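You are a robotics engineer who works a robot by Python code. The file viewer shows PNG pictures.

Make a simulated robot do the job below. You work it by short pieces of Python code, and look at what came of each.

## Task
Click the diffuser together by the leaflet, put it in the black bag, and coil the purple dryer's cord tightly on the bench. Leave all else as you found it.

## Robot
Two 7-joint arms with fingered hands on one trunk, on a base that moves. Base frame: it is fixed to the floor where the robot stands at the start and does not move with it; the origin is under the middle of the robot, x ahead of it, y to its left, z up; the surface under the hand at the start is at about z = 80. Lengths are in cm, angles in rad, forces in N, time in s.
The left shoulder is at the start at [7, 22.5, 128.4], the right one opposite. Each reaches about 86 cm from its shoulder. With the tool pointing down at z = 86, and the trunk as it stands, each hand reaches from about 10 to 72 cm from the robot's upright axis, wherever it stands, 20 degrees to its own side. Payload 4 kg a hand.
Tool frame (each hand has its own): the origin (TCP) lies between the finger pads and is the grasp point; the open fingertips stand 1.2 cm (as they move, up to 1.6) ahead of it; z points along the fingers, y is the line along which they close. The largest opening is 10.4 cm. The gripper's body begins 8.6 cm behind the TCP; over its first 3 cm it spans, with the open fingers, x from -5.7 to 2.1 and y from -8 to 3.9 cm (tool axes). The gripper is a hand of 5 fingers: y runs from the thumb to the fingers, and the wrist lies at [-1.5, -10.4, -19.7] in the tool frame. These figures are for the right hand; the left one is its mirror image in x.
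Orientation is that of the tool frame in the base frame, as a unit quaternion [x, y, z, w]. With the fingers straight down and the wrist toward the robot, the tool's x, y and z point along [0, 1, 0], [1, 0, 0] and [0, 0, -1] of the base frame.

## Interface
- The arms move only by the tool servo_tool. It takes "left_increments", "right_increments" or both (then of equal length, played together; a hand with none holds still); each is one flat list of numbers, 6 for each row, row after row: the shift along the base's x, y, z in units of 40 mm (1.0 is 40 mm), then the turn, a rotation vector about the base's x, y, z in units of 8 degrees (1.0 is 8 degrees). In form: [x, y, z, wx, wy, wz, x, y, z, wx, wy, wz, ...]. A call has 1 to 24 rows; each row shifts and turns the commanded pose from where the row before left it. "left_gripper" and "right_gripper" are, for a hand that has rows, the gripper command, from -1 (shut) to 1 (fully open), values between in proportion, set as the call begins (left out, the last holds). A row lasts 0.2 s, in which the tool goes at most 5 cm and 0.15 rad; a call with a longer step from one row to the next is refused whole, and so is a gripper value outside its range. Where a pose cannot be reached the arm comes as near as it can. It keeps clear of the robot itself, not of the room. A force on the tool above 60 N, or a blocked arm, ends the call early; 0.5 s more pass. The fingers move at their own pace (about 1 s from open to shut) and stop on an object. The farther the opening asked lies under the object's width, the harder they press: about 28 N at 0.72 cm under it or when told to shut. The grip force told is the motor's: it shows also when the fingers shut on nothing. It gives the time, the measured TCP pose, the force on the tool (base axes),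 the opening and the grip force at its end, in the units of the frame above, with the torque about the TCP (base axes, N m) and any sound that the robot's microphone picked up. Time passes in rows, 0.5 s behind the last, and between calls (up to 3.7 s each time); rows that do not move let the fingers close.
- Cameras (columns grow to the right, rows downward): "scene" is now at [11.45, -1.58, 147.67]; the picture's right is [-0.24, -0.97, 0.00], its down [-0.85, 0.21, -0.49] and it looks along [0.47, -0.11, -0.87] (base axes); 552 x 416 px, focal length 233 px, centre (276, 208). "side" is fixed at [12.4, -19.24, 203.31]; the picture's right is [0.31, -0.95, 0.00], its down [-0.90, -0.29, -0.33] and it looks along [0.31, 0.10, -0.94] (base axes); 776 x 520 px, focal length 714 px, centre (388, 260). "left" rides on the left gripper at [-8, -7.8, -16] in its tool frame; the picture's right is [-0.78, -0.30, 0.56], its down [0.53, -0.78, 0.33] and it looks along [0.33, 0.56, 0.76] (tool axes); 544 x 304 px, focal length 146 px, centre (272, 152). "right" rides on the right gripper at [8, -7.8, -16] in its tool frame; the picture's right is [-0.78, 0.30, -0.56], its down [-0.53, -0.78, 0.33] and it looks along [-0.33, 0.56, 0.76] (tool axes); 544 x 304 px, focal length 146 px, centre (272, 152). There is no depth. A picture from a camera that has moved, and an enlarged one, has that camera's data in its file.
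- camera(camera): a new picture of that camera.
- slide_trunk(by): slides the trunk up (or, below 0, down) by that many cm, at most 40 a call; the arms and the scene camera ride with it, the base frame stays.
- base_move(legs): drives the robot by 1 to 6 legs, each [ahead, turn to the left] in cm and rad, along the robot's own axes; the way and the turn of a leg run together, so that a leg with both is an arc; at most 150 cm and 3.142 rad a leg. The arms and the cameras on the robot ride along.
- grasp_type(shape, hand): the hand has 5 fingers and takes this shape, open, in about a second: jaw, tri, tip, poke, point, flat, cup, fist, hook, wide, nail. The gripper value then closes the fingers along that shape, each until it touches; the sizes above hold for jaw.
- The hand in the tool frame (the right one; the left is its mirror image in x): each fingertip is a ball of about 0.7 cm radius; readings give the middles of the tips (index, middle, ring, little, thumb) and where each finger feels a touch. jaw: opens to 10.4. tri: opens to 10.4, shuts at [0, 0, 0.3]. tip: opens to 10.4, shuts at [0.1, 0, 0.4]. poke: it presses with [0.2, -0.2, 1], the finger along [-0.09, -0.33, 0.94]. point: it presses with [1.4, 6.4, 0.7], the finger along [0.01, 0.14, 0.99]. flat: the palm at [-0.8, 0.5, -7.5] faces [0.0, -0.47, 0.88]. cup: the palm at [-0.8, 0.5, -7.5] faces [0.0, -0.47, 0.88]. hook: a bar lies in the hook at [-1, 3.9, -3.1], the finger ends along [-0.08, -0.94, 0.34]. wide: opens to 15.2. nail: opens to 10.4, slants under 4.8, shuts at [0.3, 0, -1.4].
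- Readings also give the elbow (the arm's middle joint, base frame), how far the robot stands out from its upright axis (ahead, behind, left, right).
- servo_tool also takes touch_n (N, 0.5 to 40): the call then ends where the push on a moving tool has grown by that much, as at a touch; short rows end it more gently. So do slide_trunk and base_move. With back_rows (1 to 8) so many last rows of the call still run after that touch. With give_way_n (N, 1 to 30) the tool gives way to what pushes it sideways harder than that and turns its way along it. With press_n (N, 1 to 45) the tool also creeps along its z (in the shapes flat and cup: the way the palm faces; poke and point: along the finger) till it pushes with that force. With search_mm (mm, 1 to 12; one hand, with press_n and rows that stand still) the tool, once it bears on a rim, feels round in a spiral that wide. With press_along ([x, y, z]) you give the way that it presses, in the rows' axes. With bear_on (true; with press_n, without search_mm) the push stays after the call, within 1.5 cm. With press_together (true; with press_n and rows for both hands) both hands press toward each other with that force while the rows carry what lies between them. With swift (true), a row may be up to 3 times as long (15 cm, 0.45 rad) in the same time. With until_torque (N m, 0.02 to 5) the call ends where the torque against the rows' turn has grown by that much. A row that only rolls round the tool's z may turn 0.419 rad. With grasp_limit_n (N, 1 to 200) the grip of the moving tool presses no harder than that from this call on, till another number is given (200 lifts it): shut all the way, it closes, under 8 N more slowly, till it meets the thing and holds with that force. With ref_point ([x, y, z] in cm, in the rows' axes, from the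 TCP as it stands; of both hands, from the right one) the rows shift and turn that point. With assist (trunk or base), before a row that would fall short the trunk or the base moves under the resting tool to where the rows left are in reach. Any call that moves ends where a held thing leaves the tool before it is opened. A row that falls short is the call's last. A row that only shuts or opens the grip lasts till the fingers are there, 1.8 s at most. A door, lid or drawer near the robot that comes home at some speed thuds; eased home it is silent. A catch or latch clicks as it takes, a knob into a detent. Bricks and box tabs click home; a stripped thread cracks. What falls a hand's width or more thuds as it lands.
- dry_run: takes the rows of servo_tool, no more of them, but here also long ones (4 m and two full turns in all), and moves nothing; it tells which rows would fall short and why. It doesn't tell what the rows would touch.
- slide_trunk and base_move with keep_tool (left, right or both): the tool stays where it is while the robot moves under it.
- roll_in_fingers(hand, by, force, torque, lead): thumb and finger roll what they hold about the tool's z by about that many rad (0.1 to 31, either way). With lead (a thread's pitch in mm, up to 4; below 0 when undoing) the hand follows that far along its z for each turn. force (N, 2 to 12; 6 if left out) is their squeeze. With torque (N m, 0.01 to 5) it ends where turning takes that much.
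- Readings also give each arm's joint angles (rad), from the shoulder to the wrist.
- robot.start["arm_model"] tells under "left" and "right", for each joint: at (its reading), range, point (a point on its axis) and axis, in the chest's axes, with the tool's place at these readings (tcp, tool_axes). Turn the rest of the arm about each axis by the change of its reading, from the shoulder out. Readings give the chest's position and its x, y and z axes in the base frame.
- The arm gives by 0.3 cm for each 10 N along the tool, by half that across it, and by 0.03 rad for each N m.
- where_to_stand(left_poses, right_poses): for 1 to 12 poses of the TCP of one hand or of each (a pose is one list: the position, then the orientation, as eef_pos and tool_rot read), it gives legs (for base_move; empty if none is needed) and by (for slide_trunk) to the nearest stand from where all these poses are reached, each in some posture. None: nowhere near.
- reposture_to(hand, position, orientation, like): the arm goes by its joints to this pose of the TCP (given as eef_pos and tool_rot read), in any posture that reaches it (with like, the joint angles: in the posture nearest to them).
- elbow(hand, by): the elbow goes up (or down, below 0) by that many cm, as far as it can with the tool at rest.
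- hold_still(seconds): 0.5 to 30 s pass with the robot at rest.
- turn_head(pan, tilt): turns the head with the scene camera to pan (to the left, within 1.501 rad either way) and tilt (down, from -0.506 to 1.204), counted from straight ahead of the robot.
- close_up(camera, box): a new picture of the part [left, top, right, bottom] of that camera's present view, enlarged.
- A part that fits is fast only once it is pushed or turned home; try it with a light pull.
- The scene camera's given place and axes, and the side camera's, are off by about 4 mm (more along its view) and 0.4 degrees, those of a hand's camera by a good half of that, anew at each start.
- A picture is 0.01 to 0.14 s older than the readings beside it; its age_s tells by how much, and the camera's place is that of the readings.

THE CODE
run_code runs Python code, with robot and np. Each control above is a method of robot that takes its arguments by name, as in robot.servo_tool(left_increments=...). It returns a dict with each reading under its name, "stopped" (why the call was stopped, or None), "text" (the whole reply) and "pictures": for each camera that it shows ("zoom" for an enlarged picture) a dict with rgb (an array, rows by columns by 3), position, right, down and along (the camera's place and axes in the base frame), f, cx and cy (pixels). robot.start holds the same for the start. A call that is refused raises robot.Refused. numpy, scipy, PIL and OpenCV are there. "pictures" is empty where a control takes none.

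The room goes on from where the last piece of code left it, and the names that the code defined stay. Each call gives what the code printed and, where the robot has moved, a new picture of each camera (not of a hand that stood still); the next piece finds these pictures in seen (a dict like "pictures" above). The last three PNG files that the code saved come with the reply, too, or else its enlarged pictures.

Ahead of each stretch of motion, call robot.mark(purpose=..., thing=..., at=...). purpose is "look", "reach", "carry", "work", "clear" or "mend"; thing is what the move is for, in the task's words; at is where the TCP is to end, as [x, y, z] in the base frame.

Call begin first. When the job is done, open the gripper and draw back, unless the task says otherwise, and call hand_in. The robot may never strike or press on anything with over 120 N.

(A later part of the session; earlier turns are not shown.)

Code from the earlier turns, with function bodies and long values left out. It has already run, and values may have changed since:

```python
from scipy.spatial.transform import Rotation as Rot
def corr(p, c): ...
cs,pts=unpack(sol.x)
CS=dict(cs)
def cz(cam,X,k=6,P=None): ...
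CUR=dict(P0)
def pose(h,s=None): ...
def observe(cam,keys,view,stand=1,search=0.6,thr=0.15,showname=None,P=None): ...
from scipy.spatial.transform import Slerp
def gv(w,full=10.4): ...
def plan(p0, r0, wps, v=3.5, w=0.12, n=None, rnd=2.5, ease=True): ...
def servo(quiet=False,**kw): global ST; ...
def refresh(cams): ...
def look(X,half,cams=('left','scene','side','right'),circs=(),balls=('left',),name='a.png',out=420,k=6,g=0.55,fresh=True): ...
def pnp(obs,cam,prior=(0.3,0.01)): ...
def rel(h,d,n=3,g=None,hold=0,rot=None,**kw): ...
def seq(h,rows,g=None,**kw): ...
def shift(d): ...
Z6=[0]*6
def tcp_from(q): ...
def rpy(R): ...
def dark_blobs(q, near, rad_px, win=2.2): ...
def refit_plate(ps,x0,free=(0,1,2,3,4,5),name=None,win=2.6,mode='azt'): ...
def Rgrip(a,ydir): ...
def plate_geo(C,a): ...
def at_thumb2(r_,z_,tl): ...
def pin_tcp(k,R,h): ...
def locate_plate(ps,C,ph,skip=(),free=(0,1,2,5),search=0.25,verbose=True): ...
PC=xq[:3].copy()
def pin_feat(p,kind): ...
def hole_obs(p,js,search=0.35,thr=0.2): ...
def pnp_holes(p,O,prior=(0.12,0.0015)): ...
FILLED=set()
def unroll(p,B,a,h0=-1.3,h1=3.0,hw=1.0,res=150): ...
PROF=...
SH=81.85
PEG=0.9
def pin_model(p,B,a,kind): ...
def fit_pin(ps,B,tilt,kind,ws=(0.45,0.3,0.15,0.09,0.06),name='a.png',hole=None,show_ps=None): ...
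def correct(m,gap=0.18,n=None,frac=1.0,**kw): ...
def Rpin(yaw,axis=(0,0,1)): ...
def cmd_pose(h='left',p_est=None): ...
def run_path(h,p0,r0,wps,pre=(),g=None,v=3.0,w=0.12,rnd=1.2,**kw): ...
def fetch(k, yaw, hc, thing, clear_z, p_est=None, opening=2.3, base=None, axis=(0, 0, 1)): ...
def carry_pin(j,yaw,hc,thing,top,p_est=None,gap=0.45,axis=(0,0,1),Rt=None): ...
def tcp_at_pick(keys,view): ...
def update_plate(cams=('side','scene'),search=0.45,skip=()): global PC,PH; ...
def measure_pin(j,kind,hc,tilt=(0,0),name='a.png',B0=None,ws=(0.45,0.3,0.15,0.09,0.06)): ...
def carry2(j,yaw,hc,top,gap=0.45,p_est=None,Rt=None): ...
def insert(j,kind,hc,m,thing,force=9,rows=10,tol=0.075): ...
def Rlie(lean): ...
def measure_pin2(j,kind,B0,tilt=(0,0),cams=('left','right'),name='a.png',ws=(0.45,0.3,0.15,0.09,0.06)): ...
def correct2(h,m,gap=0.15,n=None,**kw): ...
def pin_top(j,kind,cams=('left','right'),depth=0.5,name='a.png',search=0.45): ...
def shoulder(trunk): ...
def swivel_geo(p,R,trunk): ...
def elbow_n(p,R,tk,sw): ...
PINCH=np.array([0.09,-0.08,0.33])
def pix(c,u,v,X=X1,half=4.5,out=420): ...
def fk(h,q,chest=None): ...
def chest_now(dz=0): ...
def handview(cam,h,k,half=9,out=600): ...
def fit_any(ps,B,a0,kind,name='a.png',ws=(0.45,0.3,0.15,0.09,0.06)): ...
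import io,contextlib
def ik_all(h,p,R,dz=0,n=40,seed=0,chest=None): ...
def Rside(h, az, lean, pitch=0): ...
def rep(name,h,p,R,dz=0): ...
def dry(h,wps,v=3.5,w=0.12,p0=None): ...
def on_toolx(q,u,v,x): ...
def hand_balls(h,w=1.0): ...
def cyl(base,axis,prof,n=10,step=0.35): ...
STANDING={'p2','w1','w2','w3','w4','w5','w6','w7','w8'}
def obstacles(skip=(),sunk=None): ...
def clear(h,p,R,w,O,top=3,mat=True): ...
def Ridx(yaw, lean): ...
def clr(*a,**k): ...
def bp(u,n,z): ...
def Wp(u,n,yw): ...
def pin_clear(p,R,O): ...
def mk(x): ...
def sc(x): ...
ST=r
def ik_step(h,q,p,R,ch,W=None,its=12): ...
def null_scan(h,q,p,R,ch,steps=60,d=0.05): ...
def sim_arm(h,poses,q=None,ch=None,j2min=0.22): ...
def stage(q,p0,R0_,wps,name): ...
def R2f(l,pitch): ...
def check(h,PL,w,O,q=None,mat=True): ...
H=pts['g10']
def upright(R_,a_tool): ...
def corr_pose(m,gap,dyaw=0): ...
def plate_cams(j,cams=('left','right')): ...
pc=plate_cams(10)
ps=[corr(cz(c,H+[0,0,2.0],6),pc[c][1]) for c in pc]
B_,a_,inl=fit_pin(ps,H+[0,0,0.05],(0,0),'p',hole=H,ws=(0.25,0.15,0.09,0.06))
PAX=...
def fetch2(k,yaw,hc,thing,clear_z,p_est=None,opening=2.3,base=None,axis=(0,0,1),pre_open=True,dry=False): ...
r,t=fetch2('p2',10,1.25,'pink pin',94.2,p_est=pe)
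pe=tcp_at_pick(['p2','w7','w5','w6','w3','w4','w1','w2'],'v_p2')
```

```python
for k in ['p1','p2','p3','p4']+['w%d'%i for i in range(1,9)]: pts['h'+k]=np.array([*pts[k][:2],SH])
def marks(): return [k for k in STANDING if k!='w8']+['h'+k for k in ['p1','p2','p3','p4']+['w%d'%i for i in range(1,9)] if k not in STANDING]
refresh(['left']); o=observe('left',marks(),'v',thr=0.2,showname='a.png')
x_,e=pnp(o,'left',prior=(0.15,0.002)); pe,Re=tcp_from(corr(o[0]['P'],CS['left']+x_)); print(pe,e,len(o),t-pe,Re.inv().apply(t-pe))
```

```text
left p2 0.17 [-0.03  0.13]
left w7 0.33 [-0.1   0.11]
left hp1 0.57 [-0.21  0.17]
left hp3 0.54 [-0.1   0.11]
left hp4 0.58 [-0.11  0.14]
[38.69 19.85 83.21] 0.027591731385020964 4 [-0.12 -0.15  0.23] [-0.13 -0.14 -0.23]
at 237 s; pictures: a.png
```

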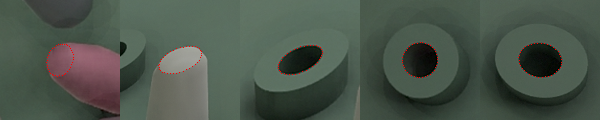

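```python
r=seq('left',[shift(t-pe),Z6,Z6,Z6,Z6],g=-1,grasp_limit_n=5)
print([l for l in r['text'].split('\n') if 'left_finger' in l])
def carry3(j,yaw,hc,thing,top,p_est=None,gap=0.45,axis=(0,0,1),dry=False,kind='p',k=None):
    p,R=pose('left'); p=p if p_est is None else p_est; H=pts['g%d'%j]; Rt=Rpin(yaw)
    t=H+[0,0,PEG+gap+hc]-Rt.apply(PINCH)
    top=max(top,t[2]+0.8)
    dirv=(t-p)*[1,1,0]; L=np.linalg.norm(dirv); dirv/=L
    a=p+np.array(axis)*2.5; b=p+dirv*max(0.5,(L-9)*0.6); b[2]=top-0.3; c=t.copy(); c[2]=top
    sl=Slerp([0,1],Rot.concatenate([R,Rt])); wps=[(a,R),(b,sl(0.5)),(c,Rt),(t,Rt)]
    O_=obstacles(skip=(k,'h'+k)); PL=plan(p,R,wps,1.5,0.06,None,1.2); c_,en=check('left',PL,1.0,O_)
    tipc=min((round(float(np.linalg.norm(v-(a_+b_.apply(PINCH)-[0,0,hc+dz]),axis=1).min()-rr),2),kk) for a_,b_ in PL[:-3] for kk,v in O_.items() for dz,rr in((0,0.6),(0.7,0.35))); print('pin clear',tipc)
    if dry or c_<0.15 or en>25.5 or tipc[0]<0.15: return None
    robot.mark(purpose='carry',thing=thing,at=list(map(float,t-[0,0,PEG+gap])))
    pre=[shift(np.array(axis)*0.4),shift(np.array(axis)*0.7)]
    return run_path('left',p+np.array(axis)*1.1,R,wps,pre=pre)
if 'left_touch' in r and r['left_finger_force']>3:
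    r=carry3(8,-5,1.25,'pink pin',95.6,p_est=t,k='p2')
    if r is not None and not r['stopped']:
        STANDING.discard('p2'); m=measure_pin(8,'p',1.25)
```

```text
left t 238.0 pos [38.4  19.67 83.54] rpy [ 0.22 -3.11  9.9 ] F [-0.1, 0.7, 0.5] M [0.03, -0.01, 0.0] w 0.9 grip 4.8 elbow(un) [ -7.92  20.41 109.69]
   >> left_mean force: [0.0, 0.07, -0.07] | left_touch: [[-0.05, 0.44, 0.39], -, -, -, [0.02, -0.66, 0.28]] | right_mean force: [0.18, -0.22, -0.02] | left joints allow a turn about the tool's z of: [0.698, -1.222] | stops so far: 1
['left_finger_force: 4.8', 'left_fingertips: [[-0.09, 0.96, 0.4], [0.93, -0.31, -5.23], [2.45, -0.69, -5.96], [3.59, -0.7, -6.55], [0.03, -1.28, 0.27]]']
min clear ('g11', 0.83, [0.0, -1.2, 0.3]) elbow n max 20.9 ik err 0.0
pin clear (1.66, 'g9')
left t 241.6 pos [39.23 -7.71 92.48] rpy [-0.25 -3.5  -4.94] F [-0.1, -0.3, -0.1] M [0.02, 0.03, 0.02] w 0.95 grip 4.8 elbow(un) [  0.49  12.27 103.68]
   >> left_touch: [[-0.1, 0.54, 0.39], -, -, -, [-0.15, -0.65, 0.29]] | left joints allow a turn about the tool's z of: [4.887, -0.524] | stops so far: 1
cams [0.04 0.03 0.09] 6 6 [-0.08  0.06  0.02] 8 8 tcp [39.21 -7.85 92.45] 
 tip-hole [-0.03 -0.15  0.48] tilt [-1.9   1.84] inl [41, 31] | in tool [ 0.07 -0.07  1.53] [1.57 1.41]
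at 242 s; pictures: scene, left, side, a.png
```

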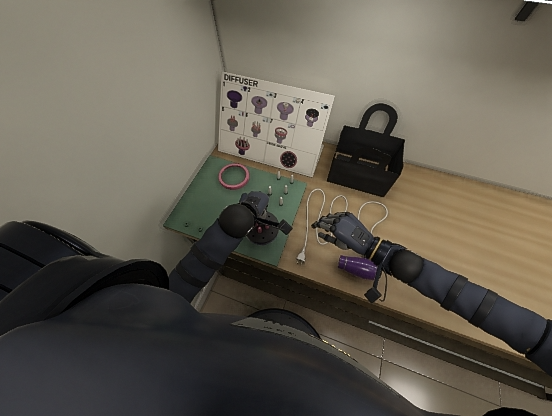

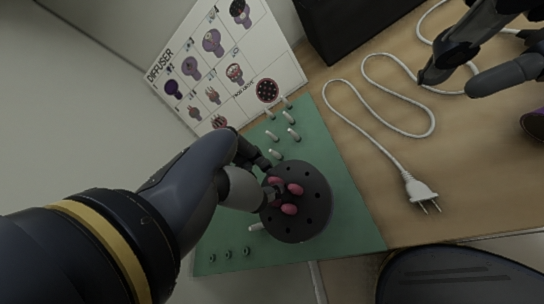

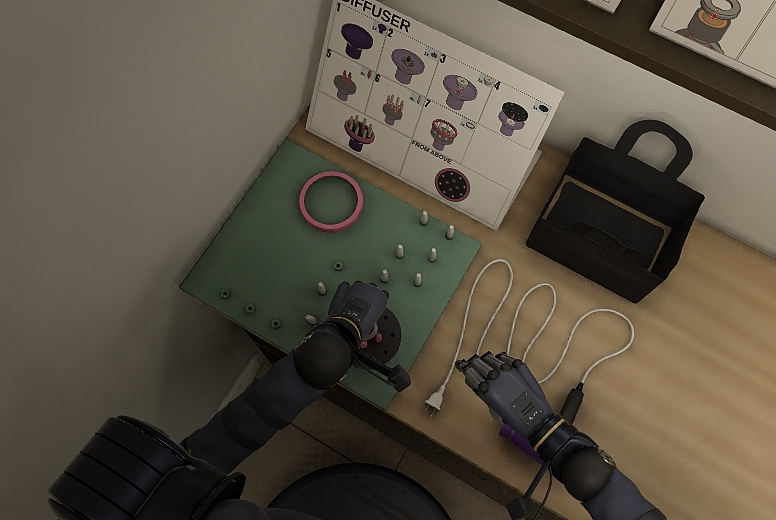

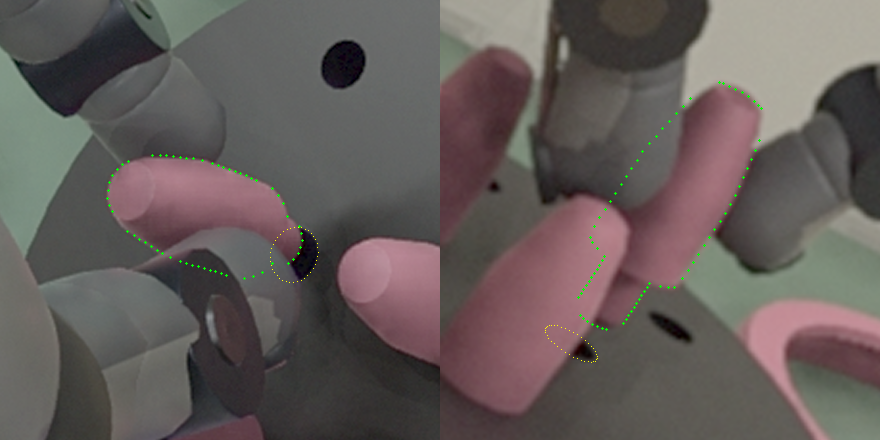

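```python
def ease_in(j,kind,hc,m,thing,tol=0.06):
    new,D=corr_pose(m,0.15); r=rel('left',new-m['tcp'],n=2,rot=D.as_rotvec())
    m2=measure_pin(j,kind,hc,B0=m['H']+[0,0,PEG+0.18],ws=(0.25,0.15,0.09,0.06)); e=m2['tip']-m2['H']
    if np.linalg.norm(e[:2])>0.2 or np.degrees(np.linalg.norm(m2['a'][:2]))>3 or e[2]<-0.05: print('not pressing'); return m2,False
    robot.mark(purpose='work',thing=thing,at=list(map(float,m2['tcp']-[0,0,PEG+e[2]])))
    dz=e[2]+0.62-0.08
    r=seq('left',[shift([-e[0],-e[1],-0.08])]+[shift([0,0,-dz/5])]*5,touch_n=5)
    m3=measure_pin(j,kind,hc,B0=m['H']+[0,0,PEG-0.38],name='b.png',ws=(0.25,0.15,0.09,0.06))
    return m3,True
m,ok=ease_in(8,'p',1.25,m,'pink pin')
```

```text
left t 242.3 pos [39.27 -7.69 92.22] rpy [ 1.3  -1.81 -5.05] F [-0.6, -0.5, -0.5] M [0.03, 0.02, 0.0] w 0.95 grip 5.4 elbow(un) [  1.25  11.68 103.46]
   >> left_touch: [[-0.1, 0.55, 0.39], -, -, -, [-0.21, -0.68, 0.28]] | left joints allow a turn about the tool's z of: [4.538, -0.698] | stops so far: 1
cams [ 0.18  0.05 -0.03] 6 6 [-0.06  0.03  0.  ] 8 8 tcp [39.3  -7.76 92.11] 
 tip-hole [-0.01  0.    0.14] tilt [-0.41  0.45] inl [41, 33] | in tool [ 0.07 -0.07  1.53] [1.83 1.28]
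left t 244.0 pos [39.38 -7.69 91.69] rpy [ 1.69 -1.55 -5.05] F [-0.4, -0.6, 3.3] M [0.0, 0.0, -0.02] w 0.97 grip 4.7 elbow(un) [  1.25  11.68 103.46]
   >> left_touch: [[-0.16, 0.47, 0.39], -, -, -, [-0.1, -0.53, 0.26]] | left joints allow a turn about the tool's z of: [4.538, -0.698] | stops so far: 1
cams [-0.03 -0.05  0.01] 6 6 [-0.04  0.06  0.  ] 7 8 tcp [39.32 -7.7  91.58] 
 tip-hole [ 0.09  0.04 -0.33] tilt [-1.64  2.21] inl [41, 29] | in tool [ 0.07 -0.01  1.48] [ 3.66 -0.35]
at 244 s; pictures: scene, left, side, a.png, b.png
```

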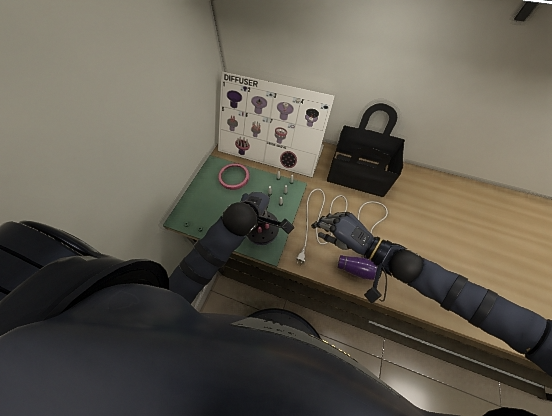

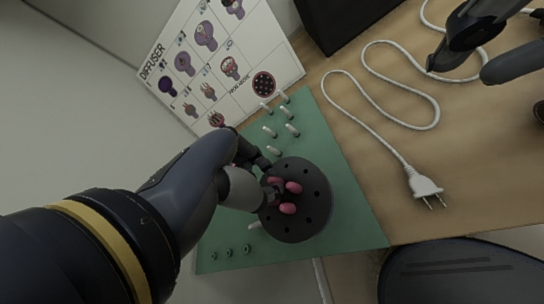

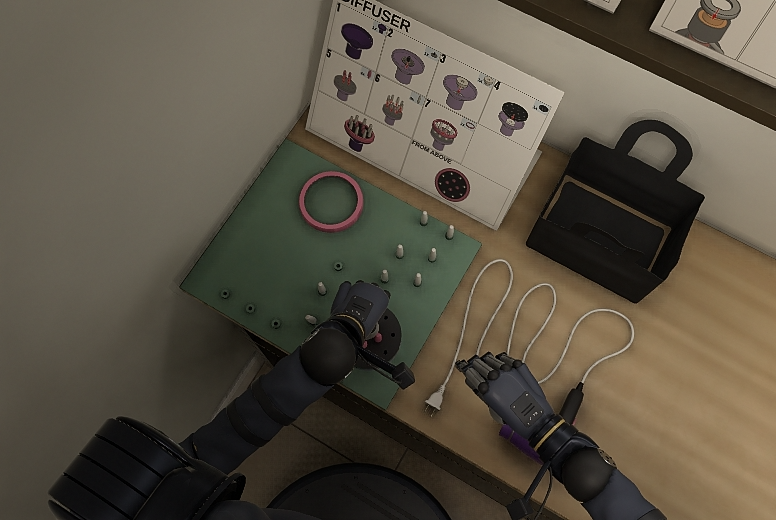

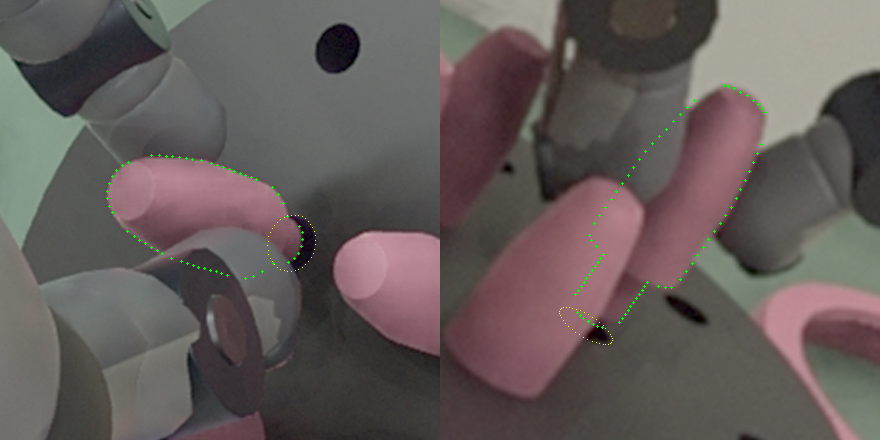

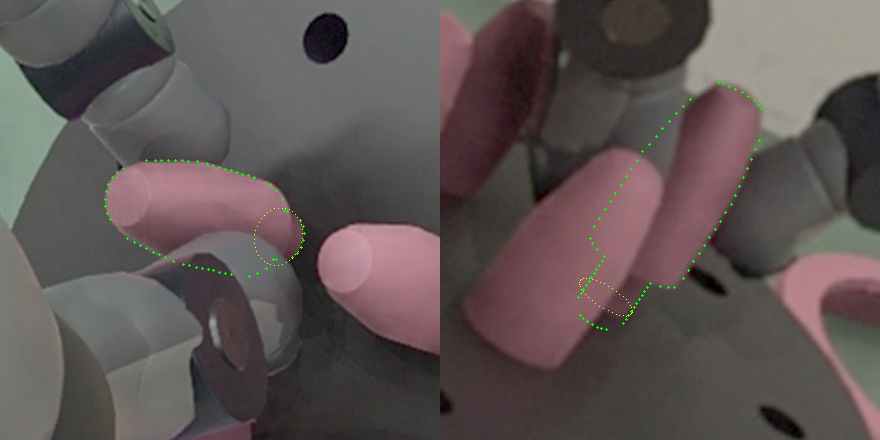

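```python
r=servo(left_increments=[0]*6*9,press_n=10,press_along=[0,0,-1],grasp_limit_n=9)
print([l for l in r['text'].split('\n') if 'left_finger' in l])
m=measure_pin(8,'p',1.25,B0=m['H']+[0,0,0.05],ws=(0.25,0.15,0.09,0.06))
```

```text
left t 246.2 pos [39.41 -7.71 90.94] rpy [ 1.61 -1.63 -5.05] F [-0.2, -1.2, 8.3] M [-0.01, 0.0, -0.02] w 1.03 grip 8.3 elbow(un) [  0.97  11.7  103.37]
   >> left_mean force: [0.42, -0.53, 6.32] | left_touch: [[-0.09, 0.41, 0.31], -, -, -, [-0.07, -0.56, 0.25]] | right_mean force: [-0.03, -0.07, 0.17] | left joints allow a turn about the tool's z of: [4.538, -0.698] | heard: snap | stops so far: 1
['left_finger_force: 8.3', 'left_fingertips: [[-0.09, 0.96, 0.4], [0.76, -0.18, -5.86], [2.62, -0.39, -6.5], [3.67, -0.48, -6.98], [-0.11, -1.11, 0.17]]']
cams [0.14 0.1  0.01] 6 7 [ 0.05  0.03 -0.02] 6 8 tcp [39.39 -7.76 90.88] 
 tip-hole [ 0.19  0.11 -0.85] tilt [-2.02 -1.55] inl [38, 26] | in tool [0.15 0.01 1.3 ] [-0.18 -0.32]
at 246 s; pictures: scene, left, side, a.png
```

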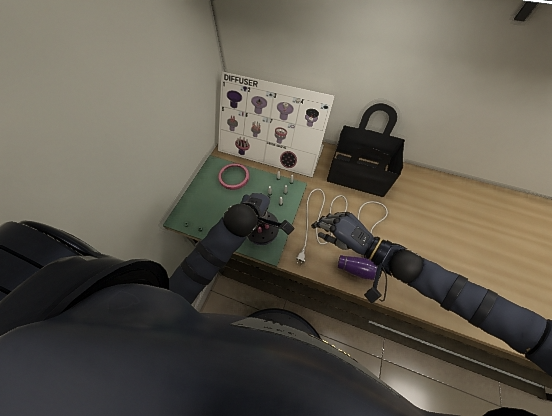

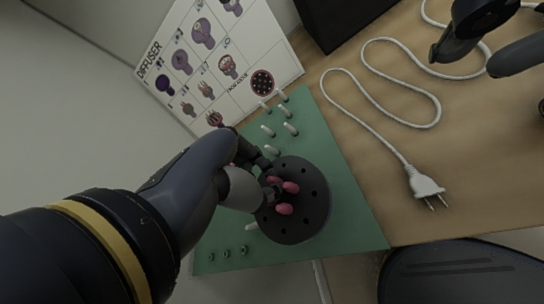

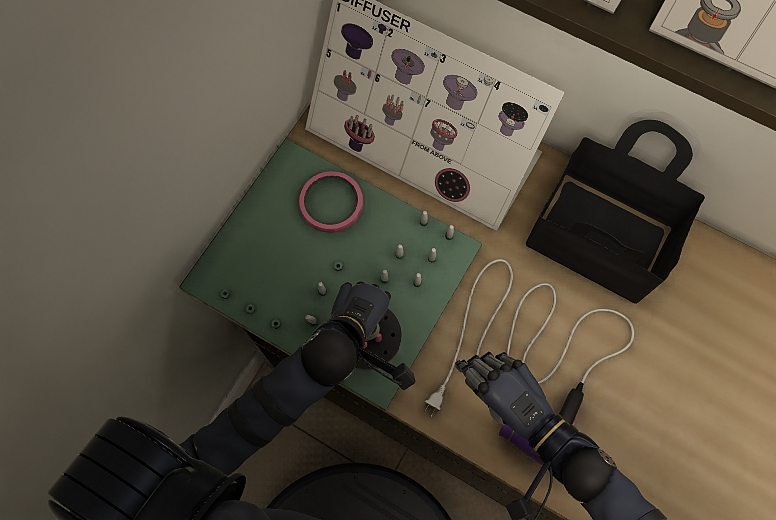

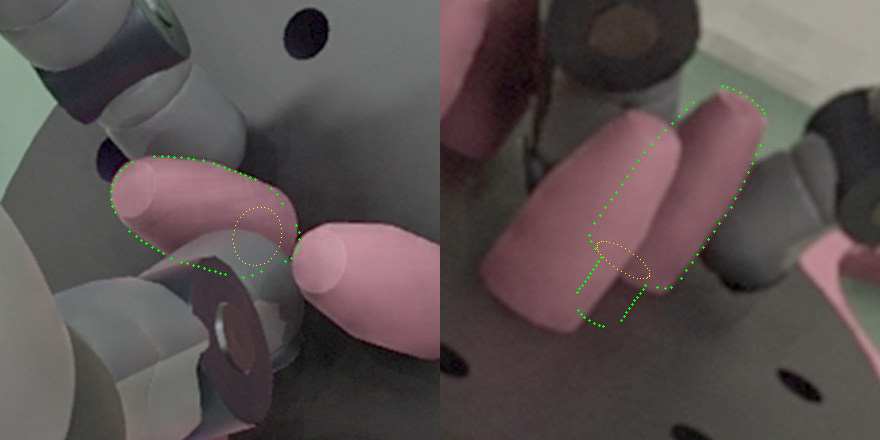

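```python
FILLED.add(8)
_hb=hand_balls
def hand_balls(h,w=1.0):
    B=_hb('left',w); B=np.vstack([B,[[-0.15,-1.0-w/2,0.92,0.35],[0,0.75+w/2,0.85,0.25]]])
    if h=='right': B[:,0]*=-1
    return B
HC=2.7
def hole_clear(j,yaw,filled,w=1.7,hc=HC):
    O_={'g%d'%k:cyl(pts['g%d'%k],[0,0,1],PROF['p' if k>7 else 'w']) for k in filled if k!=j}
    R_=Rpin(yaw); return clear('left',pts['g%d'%j]+[0,0,hc-0.15]-R_.apply(PINCH),R_,w,O_,top=1,mat=False)[0]
yaws=list(range(-40,61,10)); print('yaw   ',yaws)
for j in range(8):
    print(j,'all  ',[float(hole_clear(j,y,range(12))[1][0]) for y in yaws])
    print(j,'pinks',[float(hole_clear(j,y,range(8,12))[1][0]) for y in yaws])
refresh(['right']); print(CUR['right']['position'])
```

```text
yaw    [-40, -30, -20, -10, 0, 10, 20, 30, 40, 50, 60]
0 all   [0.06, 0.34, 0.67, 0.66, 0.4, 0.16, 0.01, 0.01, 0.13, 0.28, 0.35]
0 pinks [1.37, 1.13, 0.89, 0.66, 0.4, 0.16, 0.01, 0.01, 0.13, 0.28, 0.45]
1 all   [-0.08, 0.03, 0.08, -0.07, -0.02, 0.18, 0.24, 0.04, -0.02, 0.09, 0.23]
1 pinks [1.68, 1.45, 1.22, 0.98, 0.74, 0.51, 0.24, 0.04, -0.02, 0.09, 0.23]
2 all   [0.14, 0.33, 0.4, 0.11, -0.08, -0.03, 0.15, -0.01, -0.07, 0.07, 0.32]
2 pinks [0.14, 0.33, 0.56, 0.79, 1.03, 1.28, 1.54, 1.78, 1.61, 1.38, 1.14]
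3 all   [0.05, 0.12, 0.25, 0.46, 0.7, 0.86, 0.57, 0.24, 0.0, -0.09, 0.05]
3 pinks [0.05, 0.12, 0.25, 0.46, 0.7, 0.94, 1.19, 1.42, 1.65, 1.69, 1.45]
4 all   [-0.08, 0.03, 0.31, 0.65, 0.63, 0.39, 0.21, 0.08, 0.06, 0.16, 0.32]
4 pinks [1.6, 1.36, 1.11, 0.86, 0.63, 0.39, 0.21, 0.08, 0.06, 0.16, 0.32]
5 all   [0.06, 0.34, 0.4, 0.11, -0.08, -0.03, 0.15, 0.26, 0.11, 0.06, 0.1]
5 pinks [1.91, 1.69, 1.45, 1.2, 0.96, 0.71, 0.47, 0.26, 0.11, 0.06, 0.1]
6 all   [0.28, 0.34, 0.08, -0.07, -0.02, 0.18, 0.49, 0.24, 0.0, -0.09, 0.05]
6 pinks [0.28, 0.47, 0.69, 0.92, 1.16, 1.4, 1.63, 1.84, 1.84, 1.62, 1.38]
7 all   [0.07, 0.23, 0.39, 0.59, 0.81, 0.51, 0.19, -0.01, -0.07, 0.07, 0.32]
7 pinks [0.07, 0.23, 0.39, 0.59, 0.81, 1.05, 1.29, 1.53, 1.75, 1.92, 1.69]
[ 19.54 -34.68 102.51]
at 246 s; pictures: none, as the robot has not moved
```

```python
def pick_check(k,t):
    global pe
    refresh(['left'])
    with contextlib.redirect_stdout(io.StringIO()): o=observe('left',marks(),'v',thr=0.2)
    x_,e=pnp(o,'left',prior=(0.15,0.002)); pe,Re=tcp_from(corr(o[0]['P'],CS['left']+x_))
    print('pe',pe,'rms',round(e,3),[a['name'] for a in o],'t-pe',t-pe,'tool',Re.inv().apply(t-pe)); return pe
r,t=fetch2('w5',-8,HC,'white pin',94.0,p_est=m['tcp'],opening=2.0)
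if r is not None:
    pe=pick_check('w5',t); Z=look(pts['w5']+[0,0,-1],3,cams=('left','scene','side'),name='a.png')
```

```text
min clear ('g8', 1.62, [-0.2, -2.0, 0.9]) elbow n max 13.3 ik err 0.0
left t 248.7 pos [50.14 -6.37 84.58] rpy [-0.02 -3.17 -8.03] F [0.0, 1.0, 0.2] M [0.01, 0.0, 0.0] w 1.96 grip 0.1 elbow(un) [  8.34  12.49 103.13]
   >> left joints allow a turn about the tool's z of: [3.665, -0.698] | stops so far: 1
pe [50.07 -6.45 84.65] rms 0.017 ['w2', 'w3', 'w6', 'w1', 'w4', 'w5', 'w7', 'hp1'] t-pe [-0.07  0.02  0.23] tool [ 0.01 -0.06 -0.24]
at 249 s; pictures: scene, left, side, a.png
```

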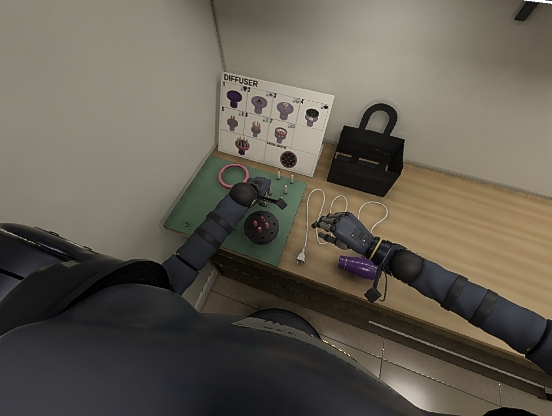

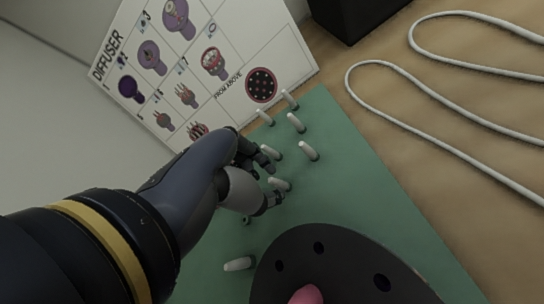

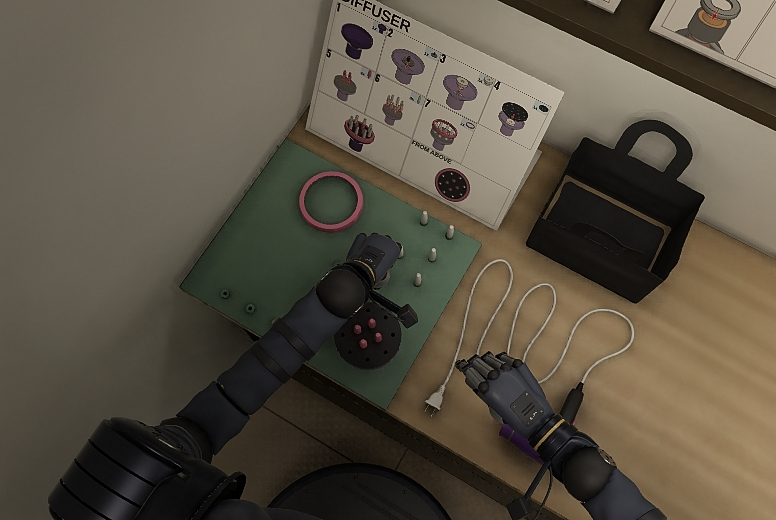

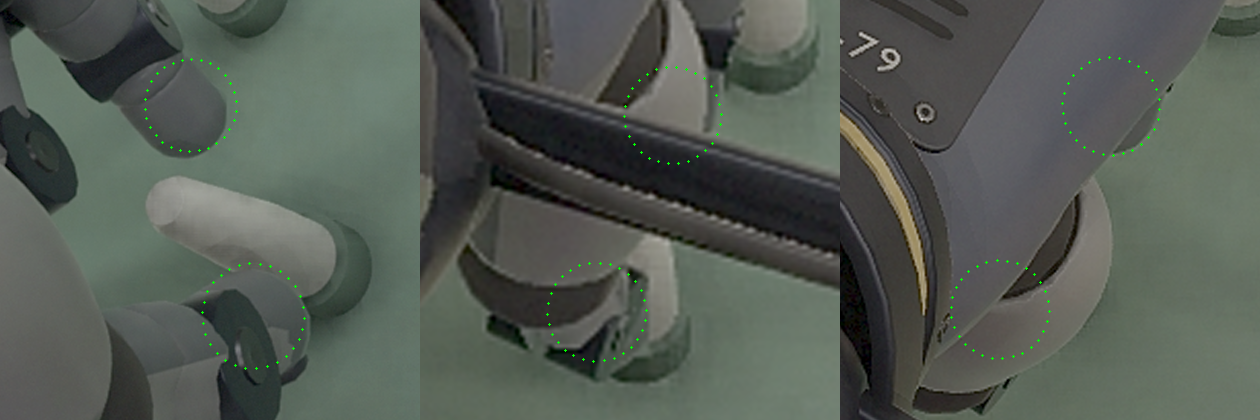

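```python
def cmd_pose(h='left',p_est=None):
    p,R=pose(h); F=np.array(ST[h+'_wrist_force']); F=F*(np.abs(F)>1.5)
    return (p if p_est is None else p_est)-F*np.array([0.015,0.015,0.054]),R
def take_and_carry(k,j,yaw,t,top,axis=(0,0,1)):
    r=seq('left',[shift(t-pe),Z6,Z6,Z6],g=-1,grasp_limit_n=5,quiet=True)
    print([l for l in r['text'].split('\n') if 'left_finger' in l or 'left_touch' in l or 'left_gripper' in l])
    if not('left_touch' in r and r['left_finger_force']>3): print('no hold'); return None
    r=carry3(j,yaw,HC,'white pin',top,p_est=t,k=k,axis=axis)
    if r is None or r['stopped']: return None
    STANDING.discard(k); return measure_pin(j,'w',HC)
m=take_and_carry('w5',1,-8,t,95.3)
```

```text
['left_gripper_width: 0.59', 'left_finger_force: 4.9', 'left_fingertips: [[-0.13, 1.05, 0.37], [0.89, -0.37, -5.0], [2.51, -0.75, -5.97], [3.62, -0.78, -6.49], [-0.04, -0.86, 0.27]]', 'left_touch: [[-0.11, 0.58, 0.46], -, -, -, [0.03, -0.2, 0.45]]']
min clear ('g9', 1.49, [-0.2, -1.5, 0.9]) elbow n max 14.9 ik err 0.0
pin clear (1.6, 'bowl')
left t 252.6 pos [39.43 -3.81 94.11] rpy [-0.07 -3.58 -8.02] F [0.0, 0.5, 0.0] M [-0.02, -0.01, -0.03] w 0.45 grip 4.6 elbow(un) [ -0.58  14.95 104.47]
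   >> left_touch: [[-0.14, 0.62, 0.34], -, -, -, [-0.02, -0.3, 0.37]] | left joints allow a turn about the tool's z of: [4.887, -0.873] | stops so far: 1
cams [-0.01 -0.09  0.03] 7 7 [-0.11  0.02  0.17] 7 7 tcp [39.43 -3.89 94.04] 
 tip-hole [0.12 0.05 0.54] tilt [1.73 0.66] inl [53, 39] | in tool [ 0.08 -0.09  3.07] [1.02 5.06]
at 253 s; pictures: scene, left, side, a.png
```

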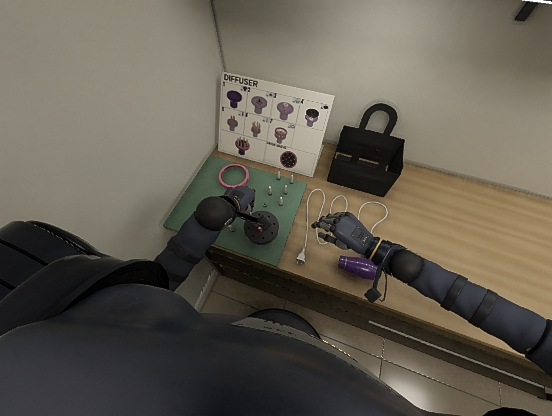

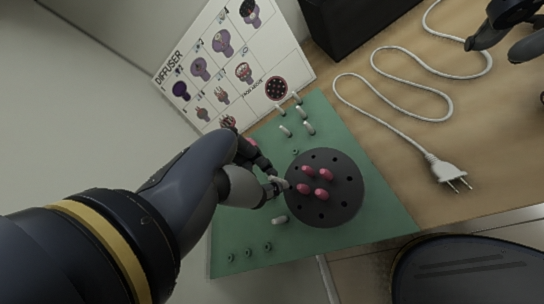

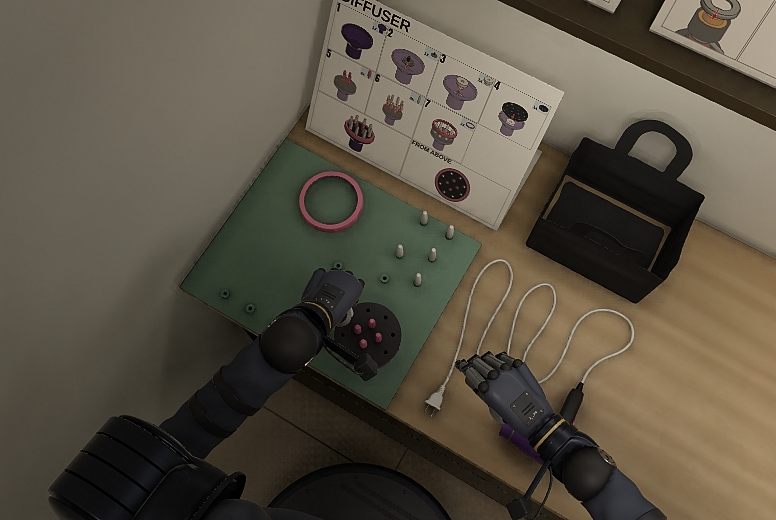

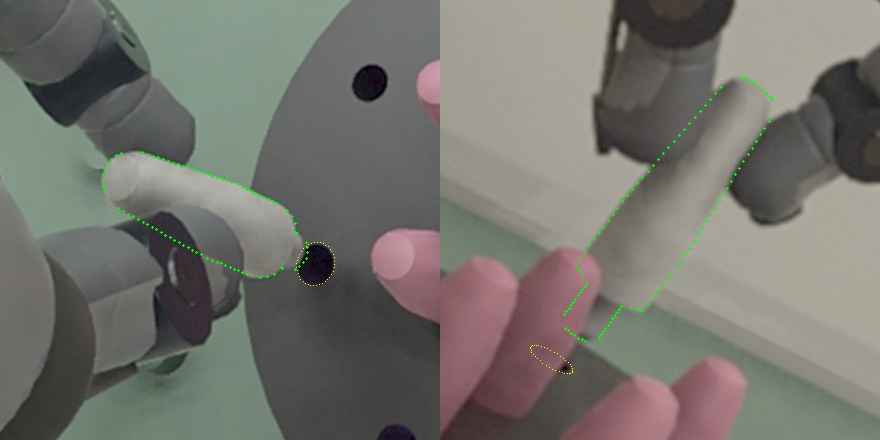

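```python
m,ok=ease_in(1,'w',HC,m,'white pin')
refresh(['side','scene'])
ps=[cz(c,PC,6 if c=='side' else 5) for c in('side','scene')]
```

```text
left t 253.3 pos [39.24 -3.98 93.77] rpy [ 0.53 -5.32 -7.98] F [0.0, -1.3, 0.9] M [0.01, -0.01, -0.01] w 0.45 grip 5.2 elbow(un) [ -1.71  14.89 104.97]
   >> left_touch: [[-0.07, 0.61, 0.36], -, -, -, [0.01, -0.28, 0.36]] | left joints allow a turn about the tool's z of: [5.061, -0.698] | stops so far: 1
cams [ 0.04  0.02 -0.05] 7 7 [-0.11  0.03  0.16] 7 7 tcp [39.18 -4.   93.68] 
 tip-hole [ 0.04 -0.04  0.19] tilt [-0.66  0.25] inl [59, 38] | in tool [ 0.1  -0.06  3.07] [0.72 4.66]
left t 255.0 pos [39.22 -3.86 93.08] rpy [ 0.46 -5.41 -8.06] F [-0.2, -0.6, 5.3] M [0.01, 0.0, 0.02] w 0.41 grip 4.8 elbow(un) [ -2.03  14.74 104.65]
   >> left_touch: [[-0.11, 0.53, 0.37], -, -, -, [-0.02, -0.27, 0.34]] | left joints allow a turn about the tool's z of: [5.061, -0.698] | stops so far: 1
cams [ 0.24 -0.02  0.03] 7 7 [-0.08  0.08  0.04] 6 7 tcp [39.08 -4.05 93.04] 
 tip-hole [-0.02 -0.03 -0.39] tilt [-0.98 -0.59] inl [52, 39] | in tool [ 0.15 -0.03  3.  ] [-0.05  4.6 ]
at 255 s; pictures: scene, left, side, a.png, b.png
```

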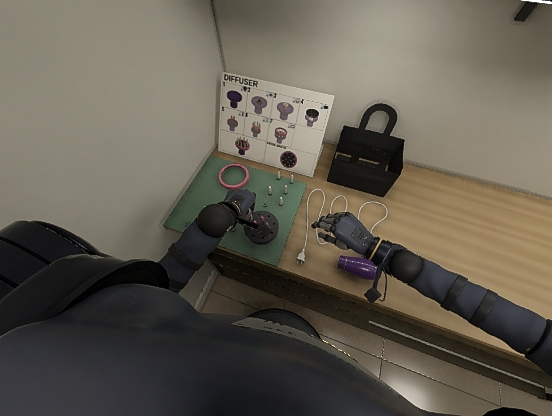

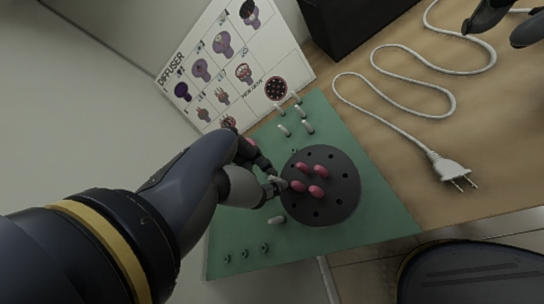

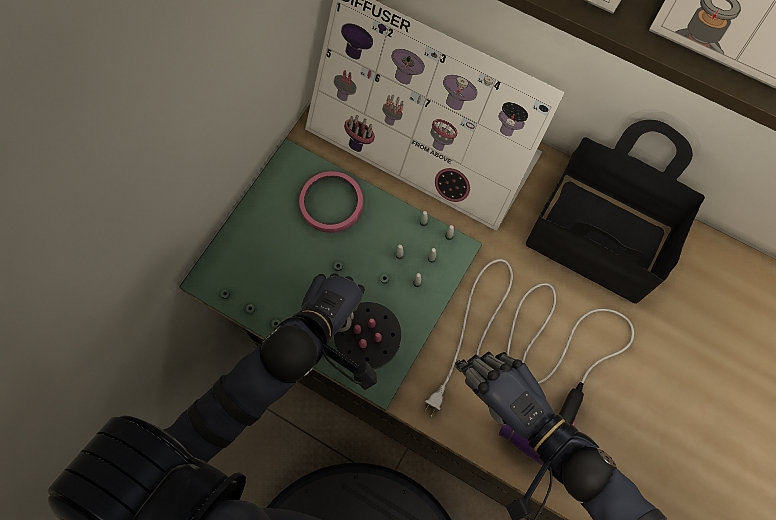

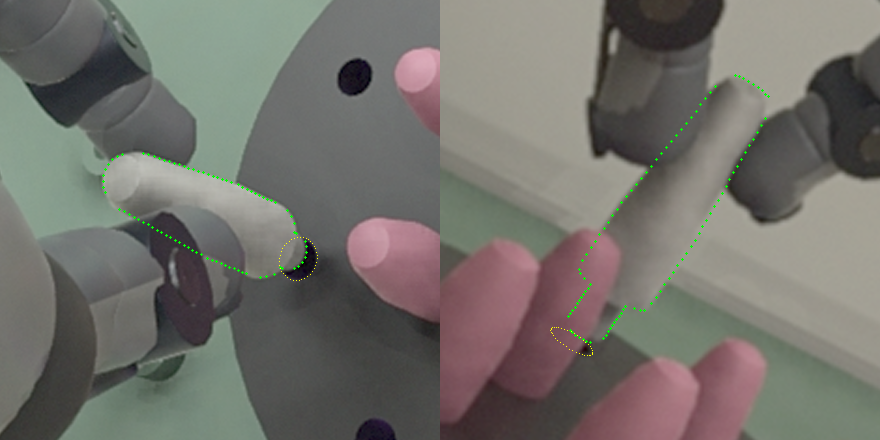

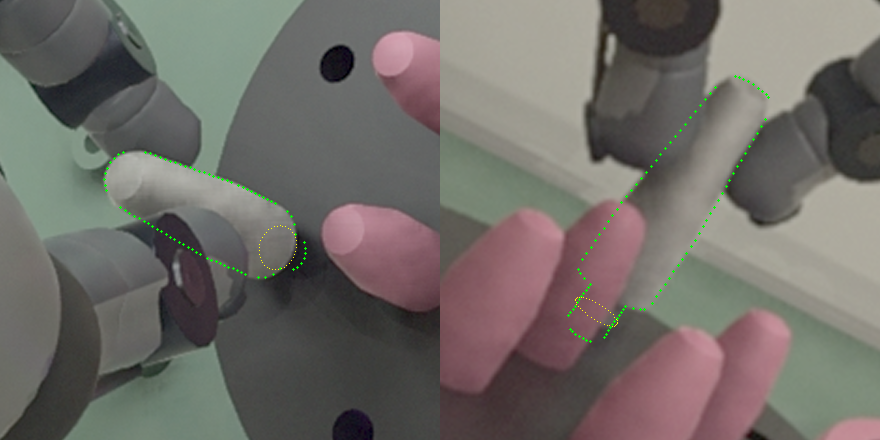

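```python
def press_home(j,kind,hc,m,rows=8):
    r=servo(left_increments=[0]*6*rows,press_n=10,press_along=[0,0,-1],grasp_limit_n=9)
    m3=measure_pin(j,kind,hc,B0=m['H']+[0,0,0.05],ws=(0.25,0.15,0.09,0.06)); ok='snap' in r['text']
    if ok: FILLED.add(j)
    return m3,ok
m,ok=press_home(1,'w',HC,m); print(ok)
```

```text
left t 257.0 pos [39.12 -3.88 92.57] rpy [ 0.47 -5.57 -8.06] F [1.4, 0.9, 6.6] M [-0.02, -0.05, 0.0] w 0.41 grip 9.2 elbow(un) [ -2.06  14.96 105.05]
   >> left_mean force: [0.37, 0.01, 6.73] | left_touch: [[-0.05, 0.71, 0.39], -, -, -, [-0.01, -0.27, 0.37]] | right_mean force: [-0.29, -0.05, 0.03] | left joints allow a turn about the tool's z of: [5.061, -0.698] | heard: snap | stops so far: 1
cams [ 0.14 -0.05 -0.07] 7 7 [-0.07  0.28  0.01] 6 7 tcp [39.11 -4.05 92.45] 
 tip-hole [-0.04 -0.06 -0.92] tilt [ 0.   -0.92] inl [54, 44] | in tool [ 0.11 -0.05  2.94] [-0.3   5.69]
True
at 257 s; pictures: scene, left, side, a.png
```

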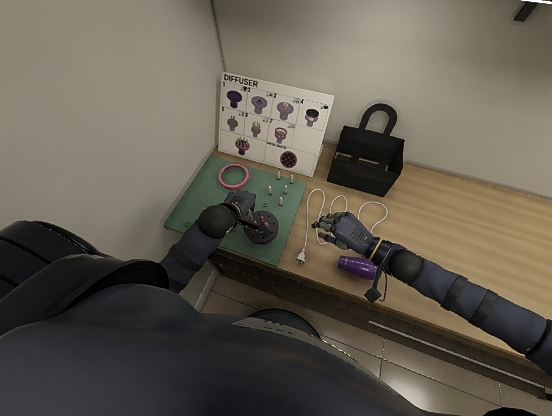

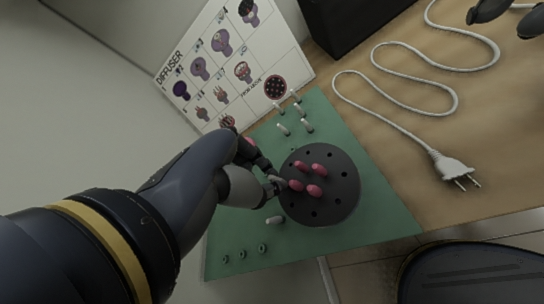

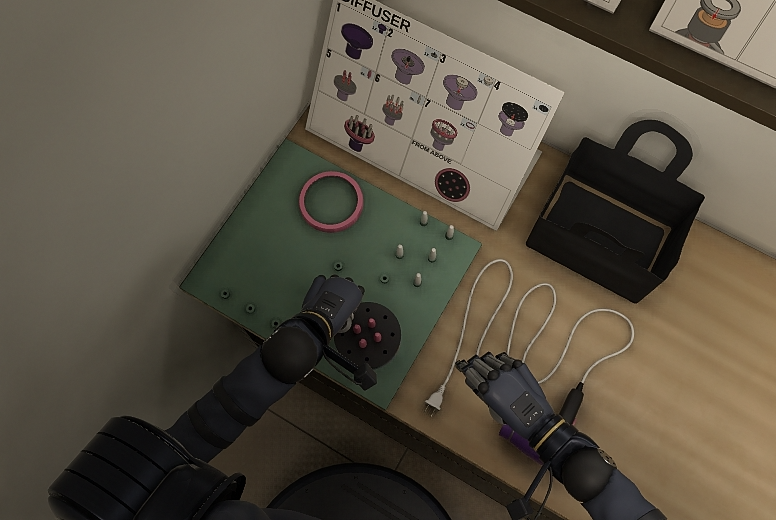

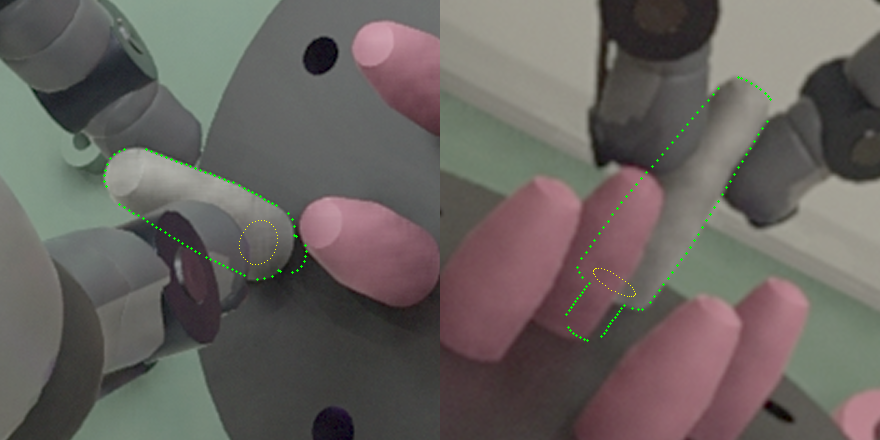

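```python
PAX=np.array([0,np.sin(np.radians(4.8)),-np.cos(np.radians(4.8))])
print([(y,float(hole_clear(2,y,FILLED,w=1.9)[1][0])) for y in(-35,-30,-25,-20,-15)])
def next_pin(k,j,yaw_pick,yaw,top,m,clear_z=95.3,opening=1.9):
    r,t=fetch2(k,yaw_pick,HC,'white pin',clear_z,p_est=m['tcp'],opening=opening)
    if r is None or r['stopped']: return None
    pick_check(k,t)
    if np.linalg.norm(t-pe)>0.45: print('far off'); return None
    return take_and_carry(k,j,yaw,t,top)
m2=next_pin('w6',2,-18,-23,98.0,m)
```

```text
[(-35, 0.18), (-30, 0.29), (-25, 0.41), (-20, 0.38), (-15, 0.21)]
min clear ('g1', 2.11, [-0.2, -2.0, 0.9]) elbow n max 14.8 ik err 0.0
left t 259.8 pos [ 51.13 -12.3   84.95] rpy [  0.33  -4.63 -18.18] F [0.9, -0.7, 0.3] M [-0.02, 0.01, 0.02] w 1.76 grip 0.2 elbow(un) [ 11.33  11.74 103.26]
   >> left joints allow a turn about the tool's z of: [3.316, -0.698] | stops so far: 1
pe [ 51.1  -12.25  84.9 ] rms 0.013 ['w2', 'w6', 'hp1', 'hw5'] t-pe [ 0.06  0.02 -0.02] tool [0.04 0.05 0.02]
['left_gripper_width: 0.14', 'left_finger_force: 5.1', 'left_fingertips: [[-0.16, 0.81, 0.52], [0.96, -0.28, -5.58], [2.5, -0.74, -6.27], [3.63, -0.71, -6.78], [-0.01, -1.25, 0.28]]', 'left_touch: [[-0.14, 0.33, 0.52], -, -, -, [0.05, -0.71, 0.42]]']
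min clear ('g1', 1.14, [0.0, 1.1, 0.4]) elbow n max 20.4 ik err 0.0
pin clear (1.08, 'g1')
left t 264.8 pos [36.25 -3.43 93.98] rpy [  0.01  -4.55 -22.78] F [0.0, -0.1, -0.7] M [-0.03, 0.02, 0.01] w 0.27 grip 5.1 elbow(un) [ -3.76  19.51 106.9 ]
   >> left_touch: [[-0.1, 0.33, 0.47], -, -, -, [-0.08, -0.67, 0.42]] | left joints allow a turn about the tool's z of: [4.887, -0.873] | stops so far: 1
cams [ 0.   -0.09 -0.07] 6 6 [-0.04 -0.    0.04] 6 6 tcp [36.26 -3.56 93.97] 
 tip-hole [-0.33  0.08  0.58] tilt [2.1  0.98] inl [60, 54] | in tool [-0.08 -0.51  2.93] [2.08 5.92]
at 265 s; pictures: scene, left, side, a.png
```

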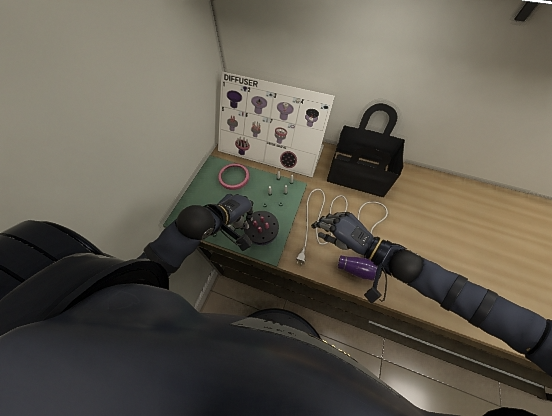

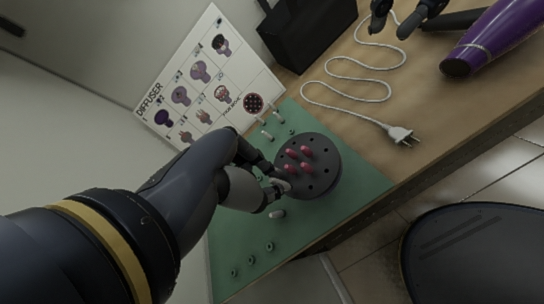

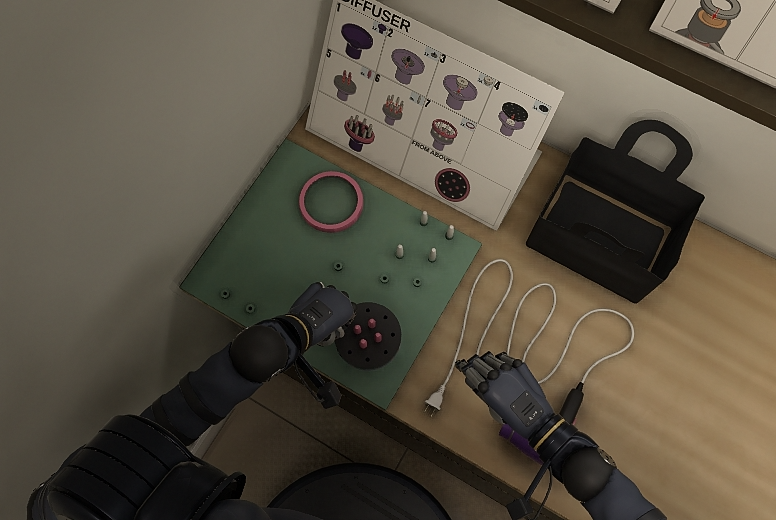

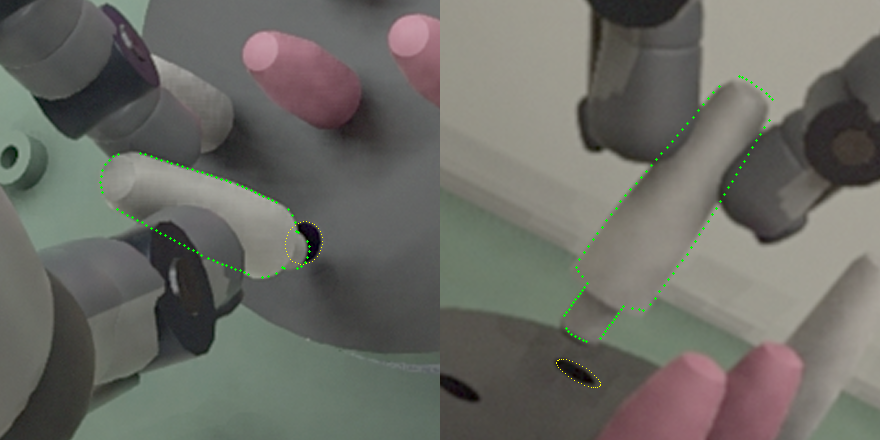

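```python
def seat(j,m):
    m,ok=ease_in(j,'w',HC,m,'white pin')
    if not ok: return m,False
    e=m['tip']-m['H']
    if e[2]>-0.25 or np.degrees(np.linalg.norm(m['a'][:2]))>5: print('not in yet'); return m,False
    return press_home(j,'w',HC,m)
m,ok=seat(2,m2); print(ok,FILLED)
```

```text
left t 265.6 pos [36.46 -3.7  93.53] rpy [  1.83  -6.17 -22.81] F [-1.0, 0.1, -0.8] M [0.04, 0.01, 0.0] w 0.34 grip 4.8 elbow(un) [ -4.38  18.8  107.16]
   >> left_touch: [[-0.13, 0.34, 0.49], -, -, -, [-0.04, -0.71, 0.46]] | left joints allow a turn about the tool's z of: [4.887, -0.698] | stops so far: 1
cams [ 0.11 -0.06  0.12] 6 6 [ 0.05 -0.07  0.07] 6 6 tcp [36.42 -3.72 93.49] 
 tip-hole [-0.05 -0.02  0.04] tilt [0.4  0.11] inl [57, 57] | in tool [-0.1  -0.53  2.97] [2.29 6.22]
left t 267.2 pos [36.52 -3.76 93.11] rpy [  1.77  -6.26 -22.97] F [0.8, 0.1, 4.6] M [-0.01, 0.05, -0.01] w 0.38 grip 4.5 elbow(un) [ -4.3   18.6  107.05]
   >> left_touch: [[-0.09, 0.29, 0.38], -, -, -, [-0.2, -0.58, 0.43]] | left joints allow a turn about the tool's z of: [4.887, -0.698] | stops so far: 1
cams [0.06 0.01 0.12] 6 6 [ 0.06 -0.01  0.07] 5 6 tcp [36.56 -3.77 93.01] 
 tip-hole [-0.05 -0.04 -0.33] tilt [ 3.72 -0.85] inl [54, 50] | in tool [-0.11 -0.62  2.85] [2.75 9.88]
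left t 269.0 pos [36.57 -3.68 92.72] rpy [  1.8   -6.42 -22.98] F [-1.6, 1.0, 7.3] M [0.01, 0.03, 0.0] w 0.32 grip 9.0 elbow(un) [ -4.65  18.44 106.9 ]
   >> left_mean force: [-0.59, -0.02, 7.27] | left_touch: [[-0.08, 0.4, 0.47], -, -, -, [-0.14, -0.57, 0.44]] | right_mean force: [-0.38, -0.01, 0.03] | left joints allow a turn about the tool's z of: [4.887, -0.698] | stops so far: 1
cams [ 0.19 -0.11 -0.02] 6 6 [0.09 0.16 0.05] 5 6 tcp [36.56 -3.82 92.56] 
 tip-hole [-0.05 -0.04 -0.73] tilt [ 5.22 -1.98] inl [50, 44] | in tool [-0.07 -0.62  2.81] [ 2.07 11.88]
False {1, 8, 9, 10, 11}
at 269 s; pictures: scene, left, side, b.png, a.png
```

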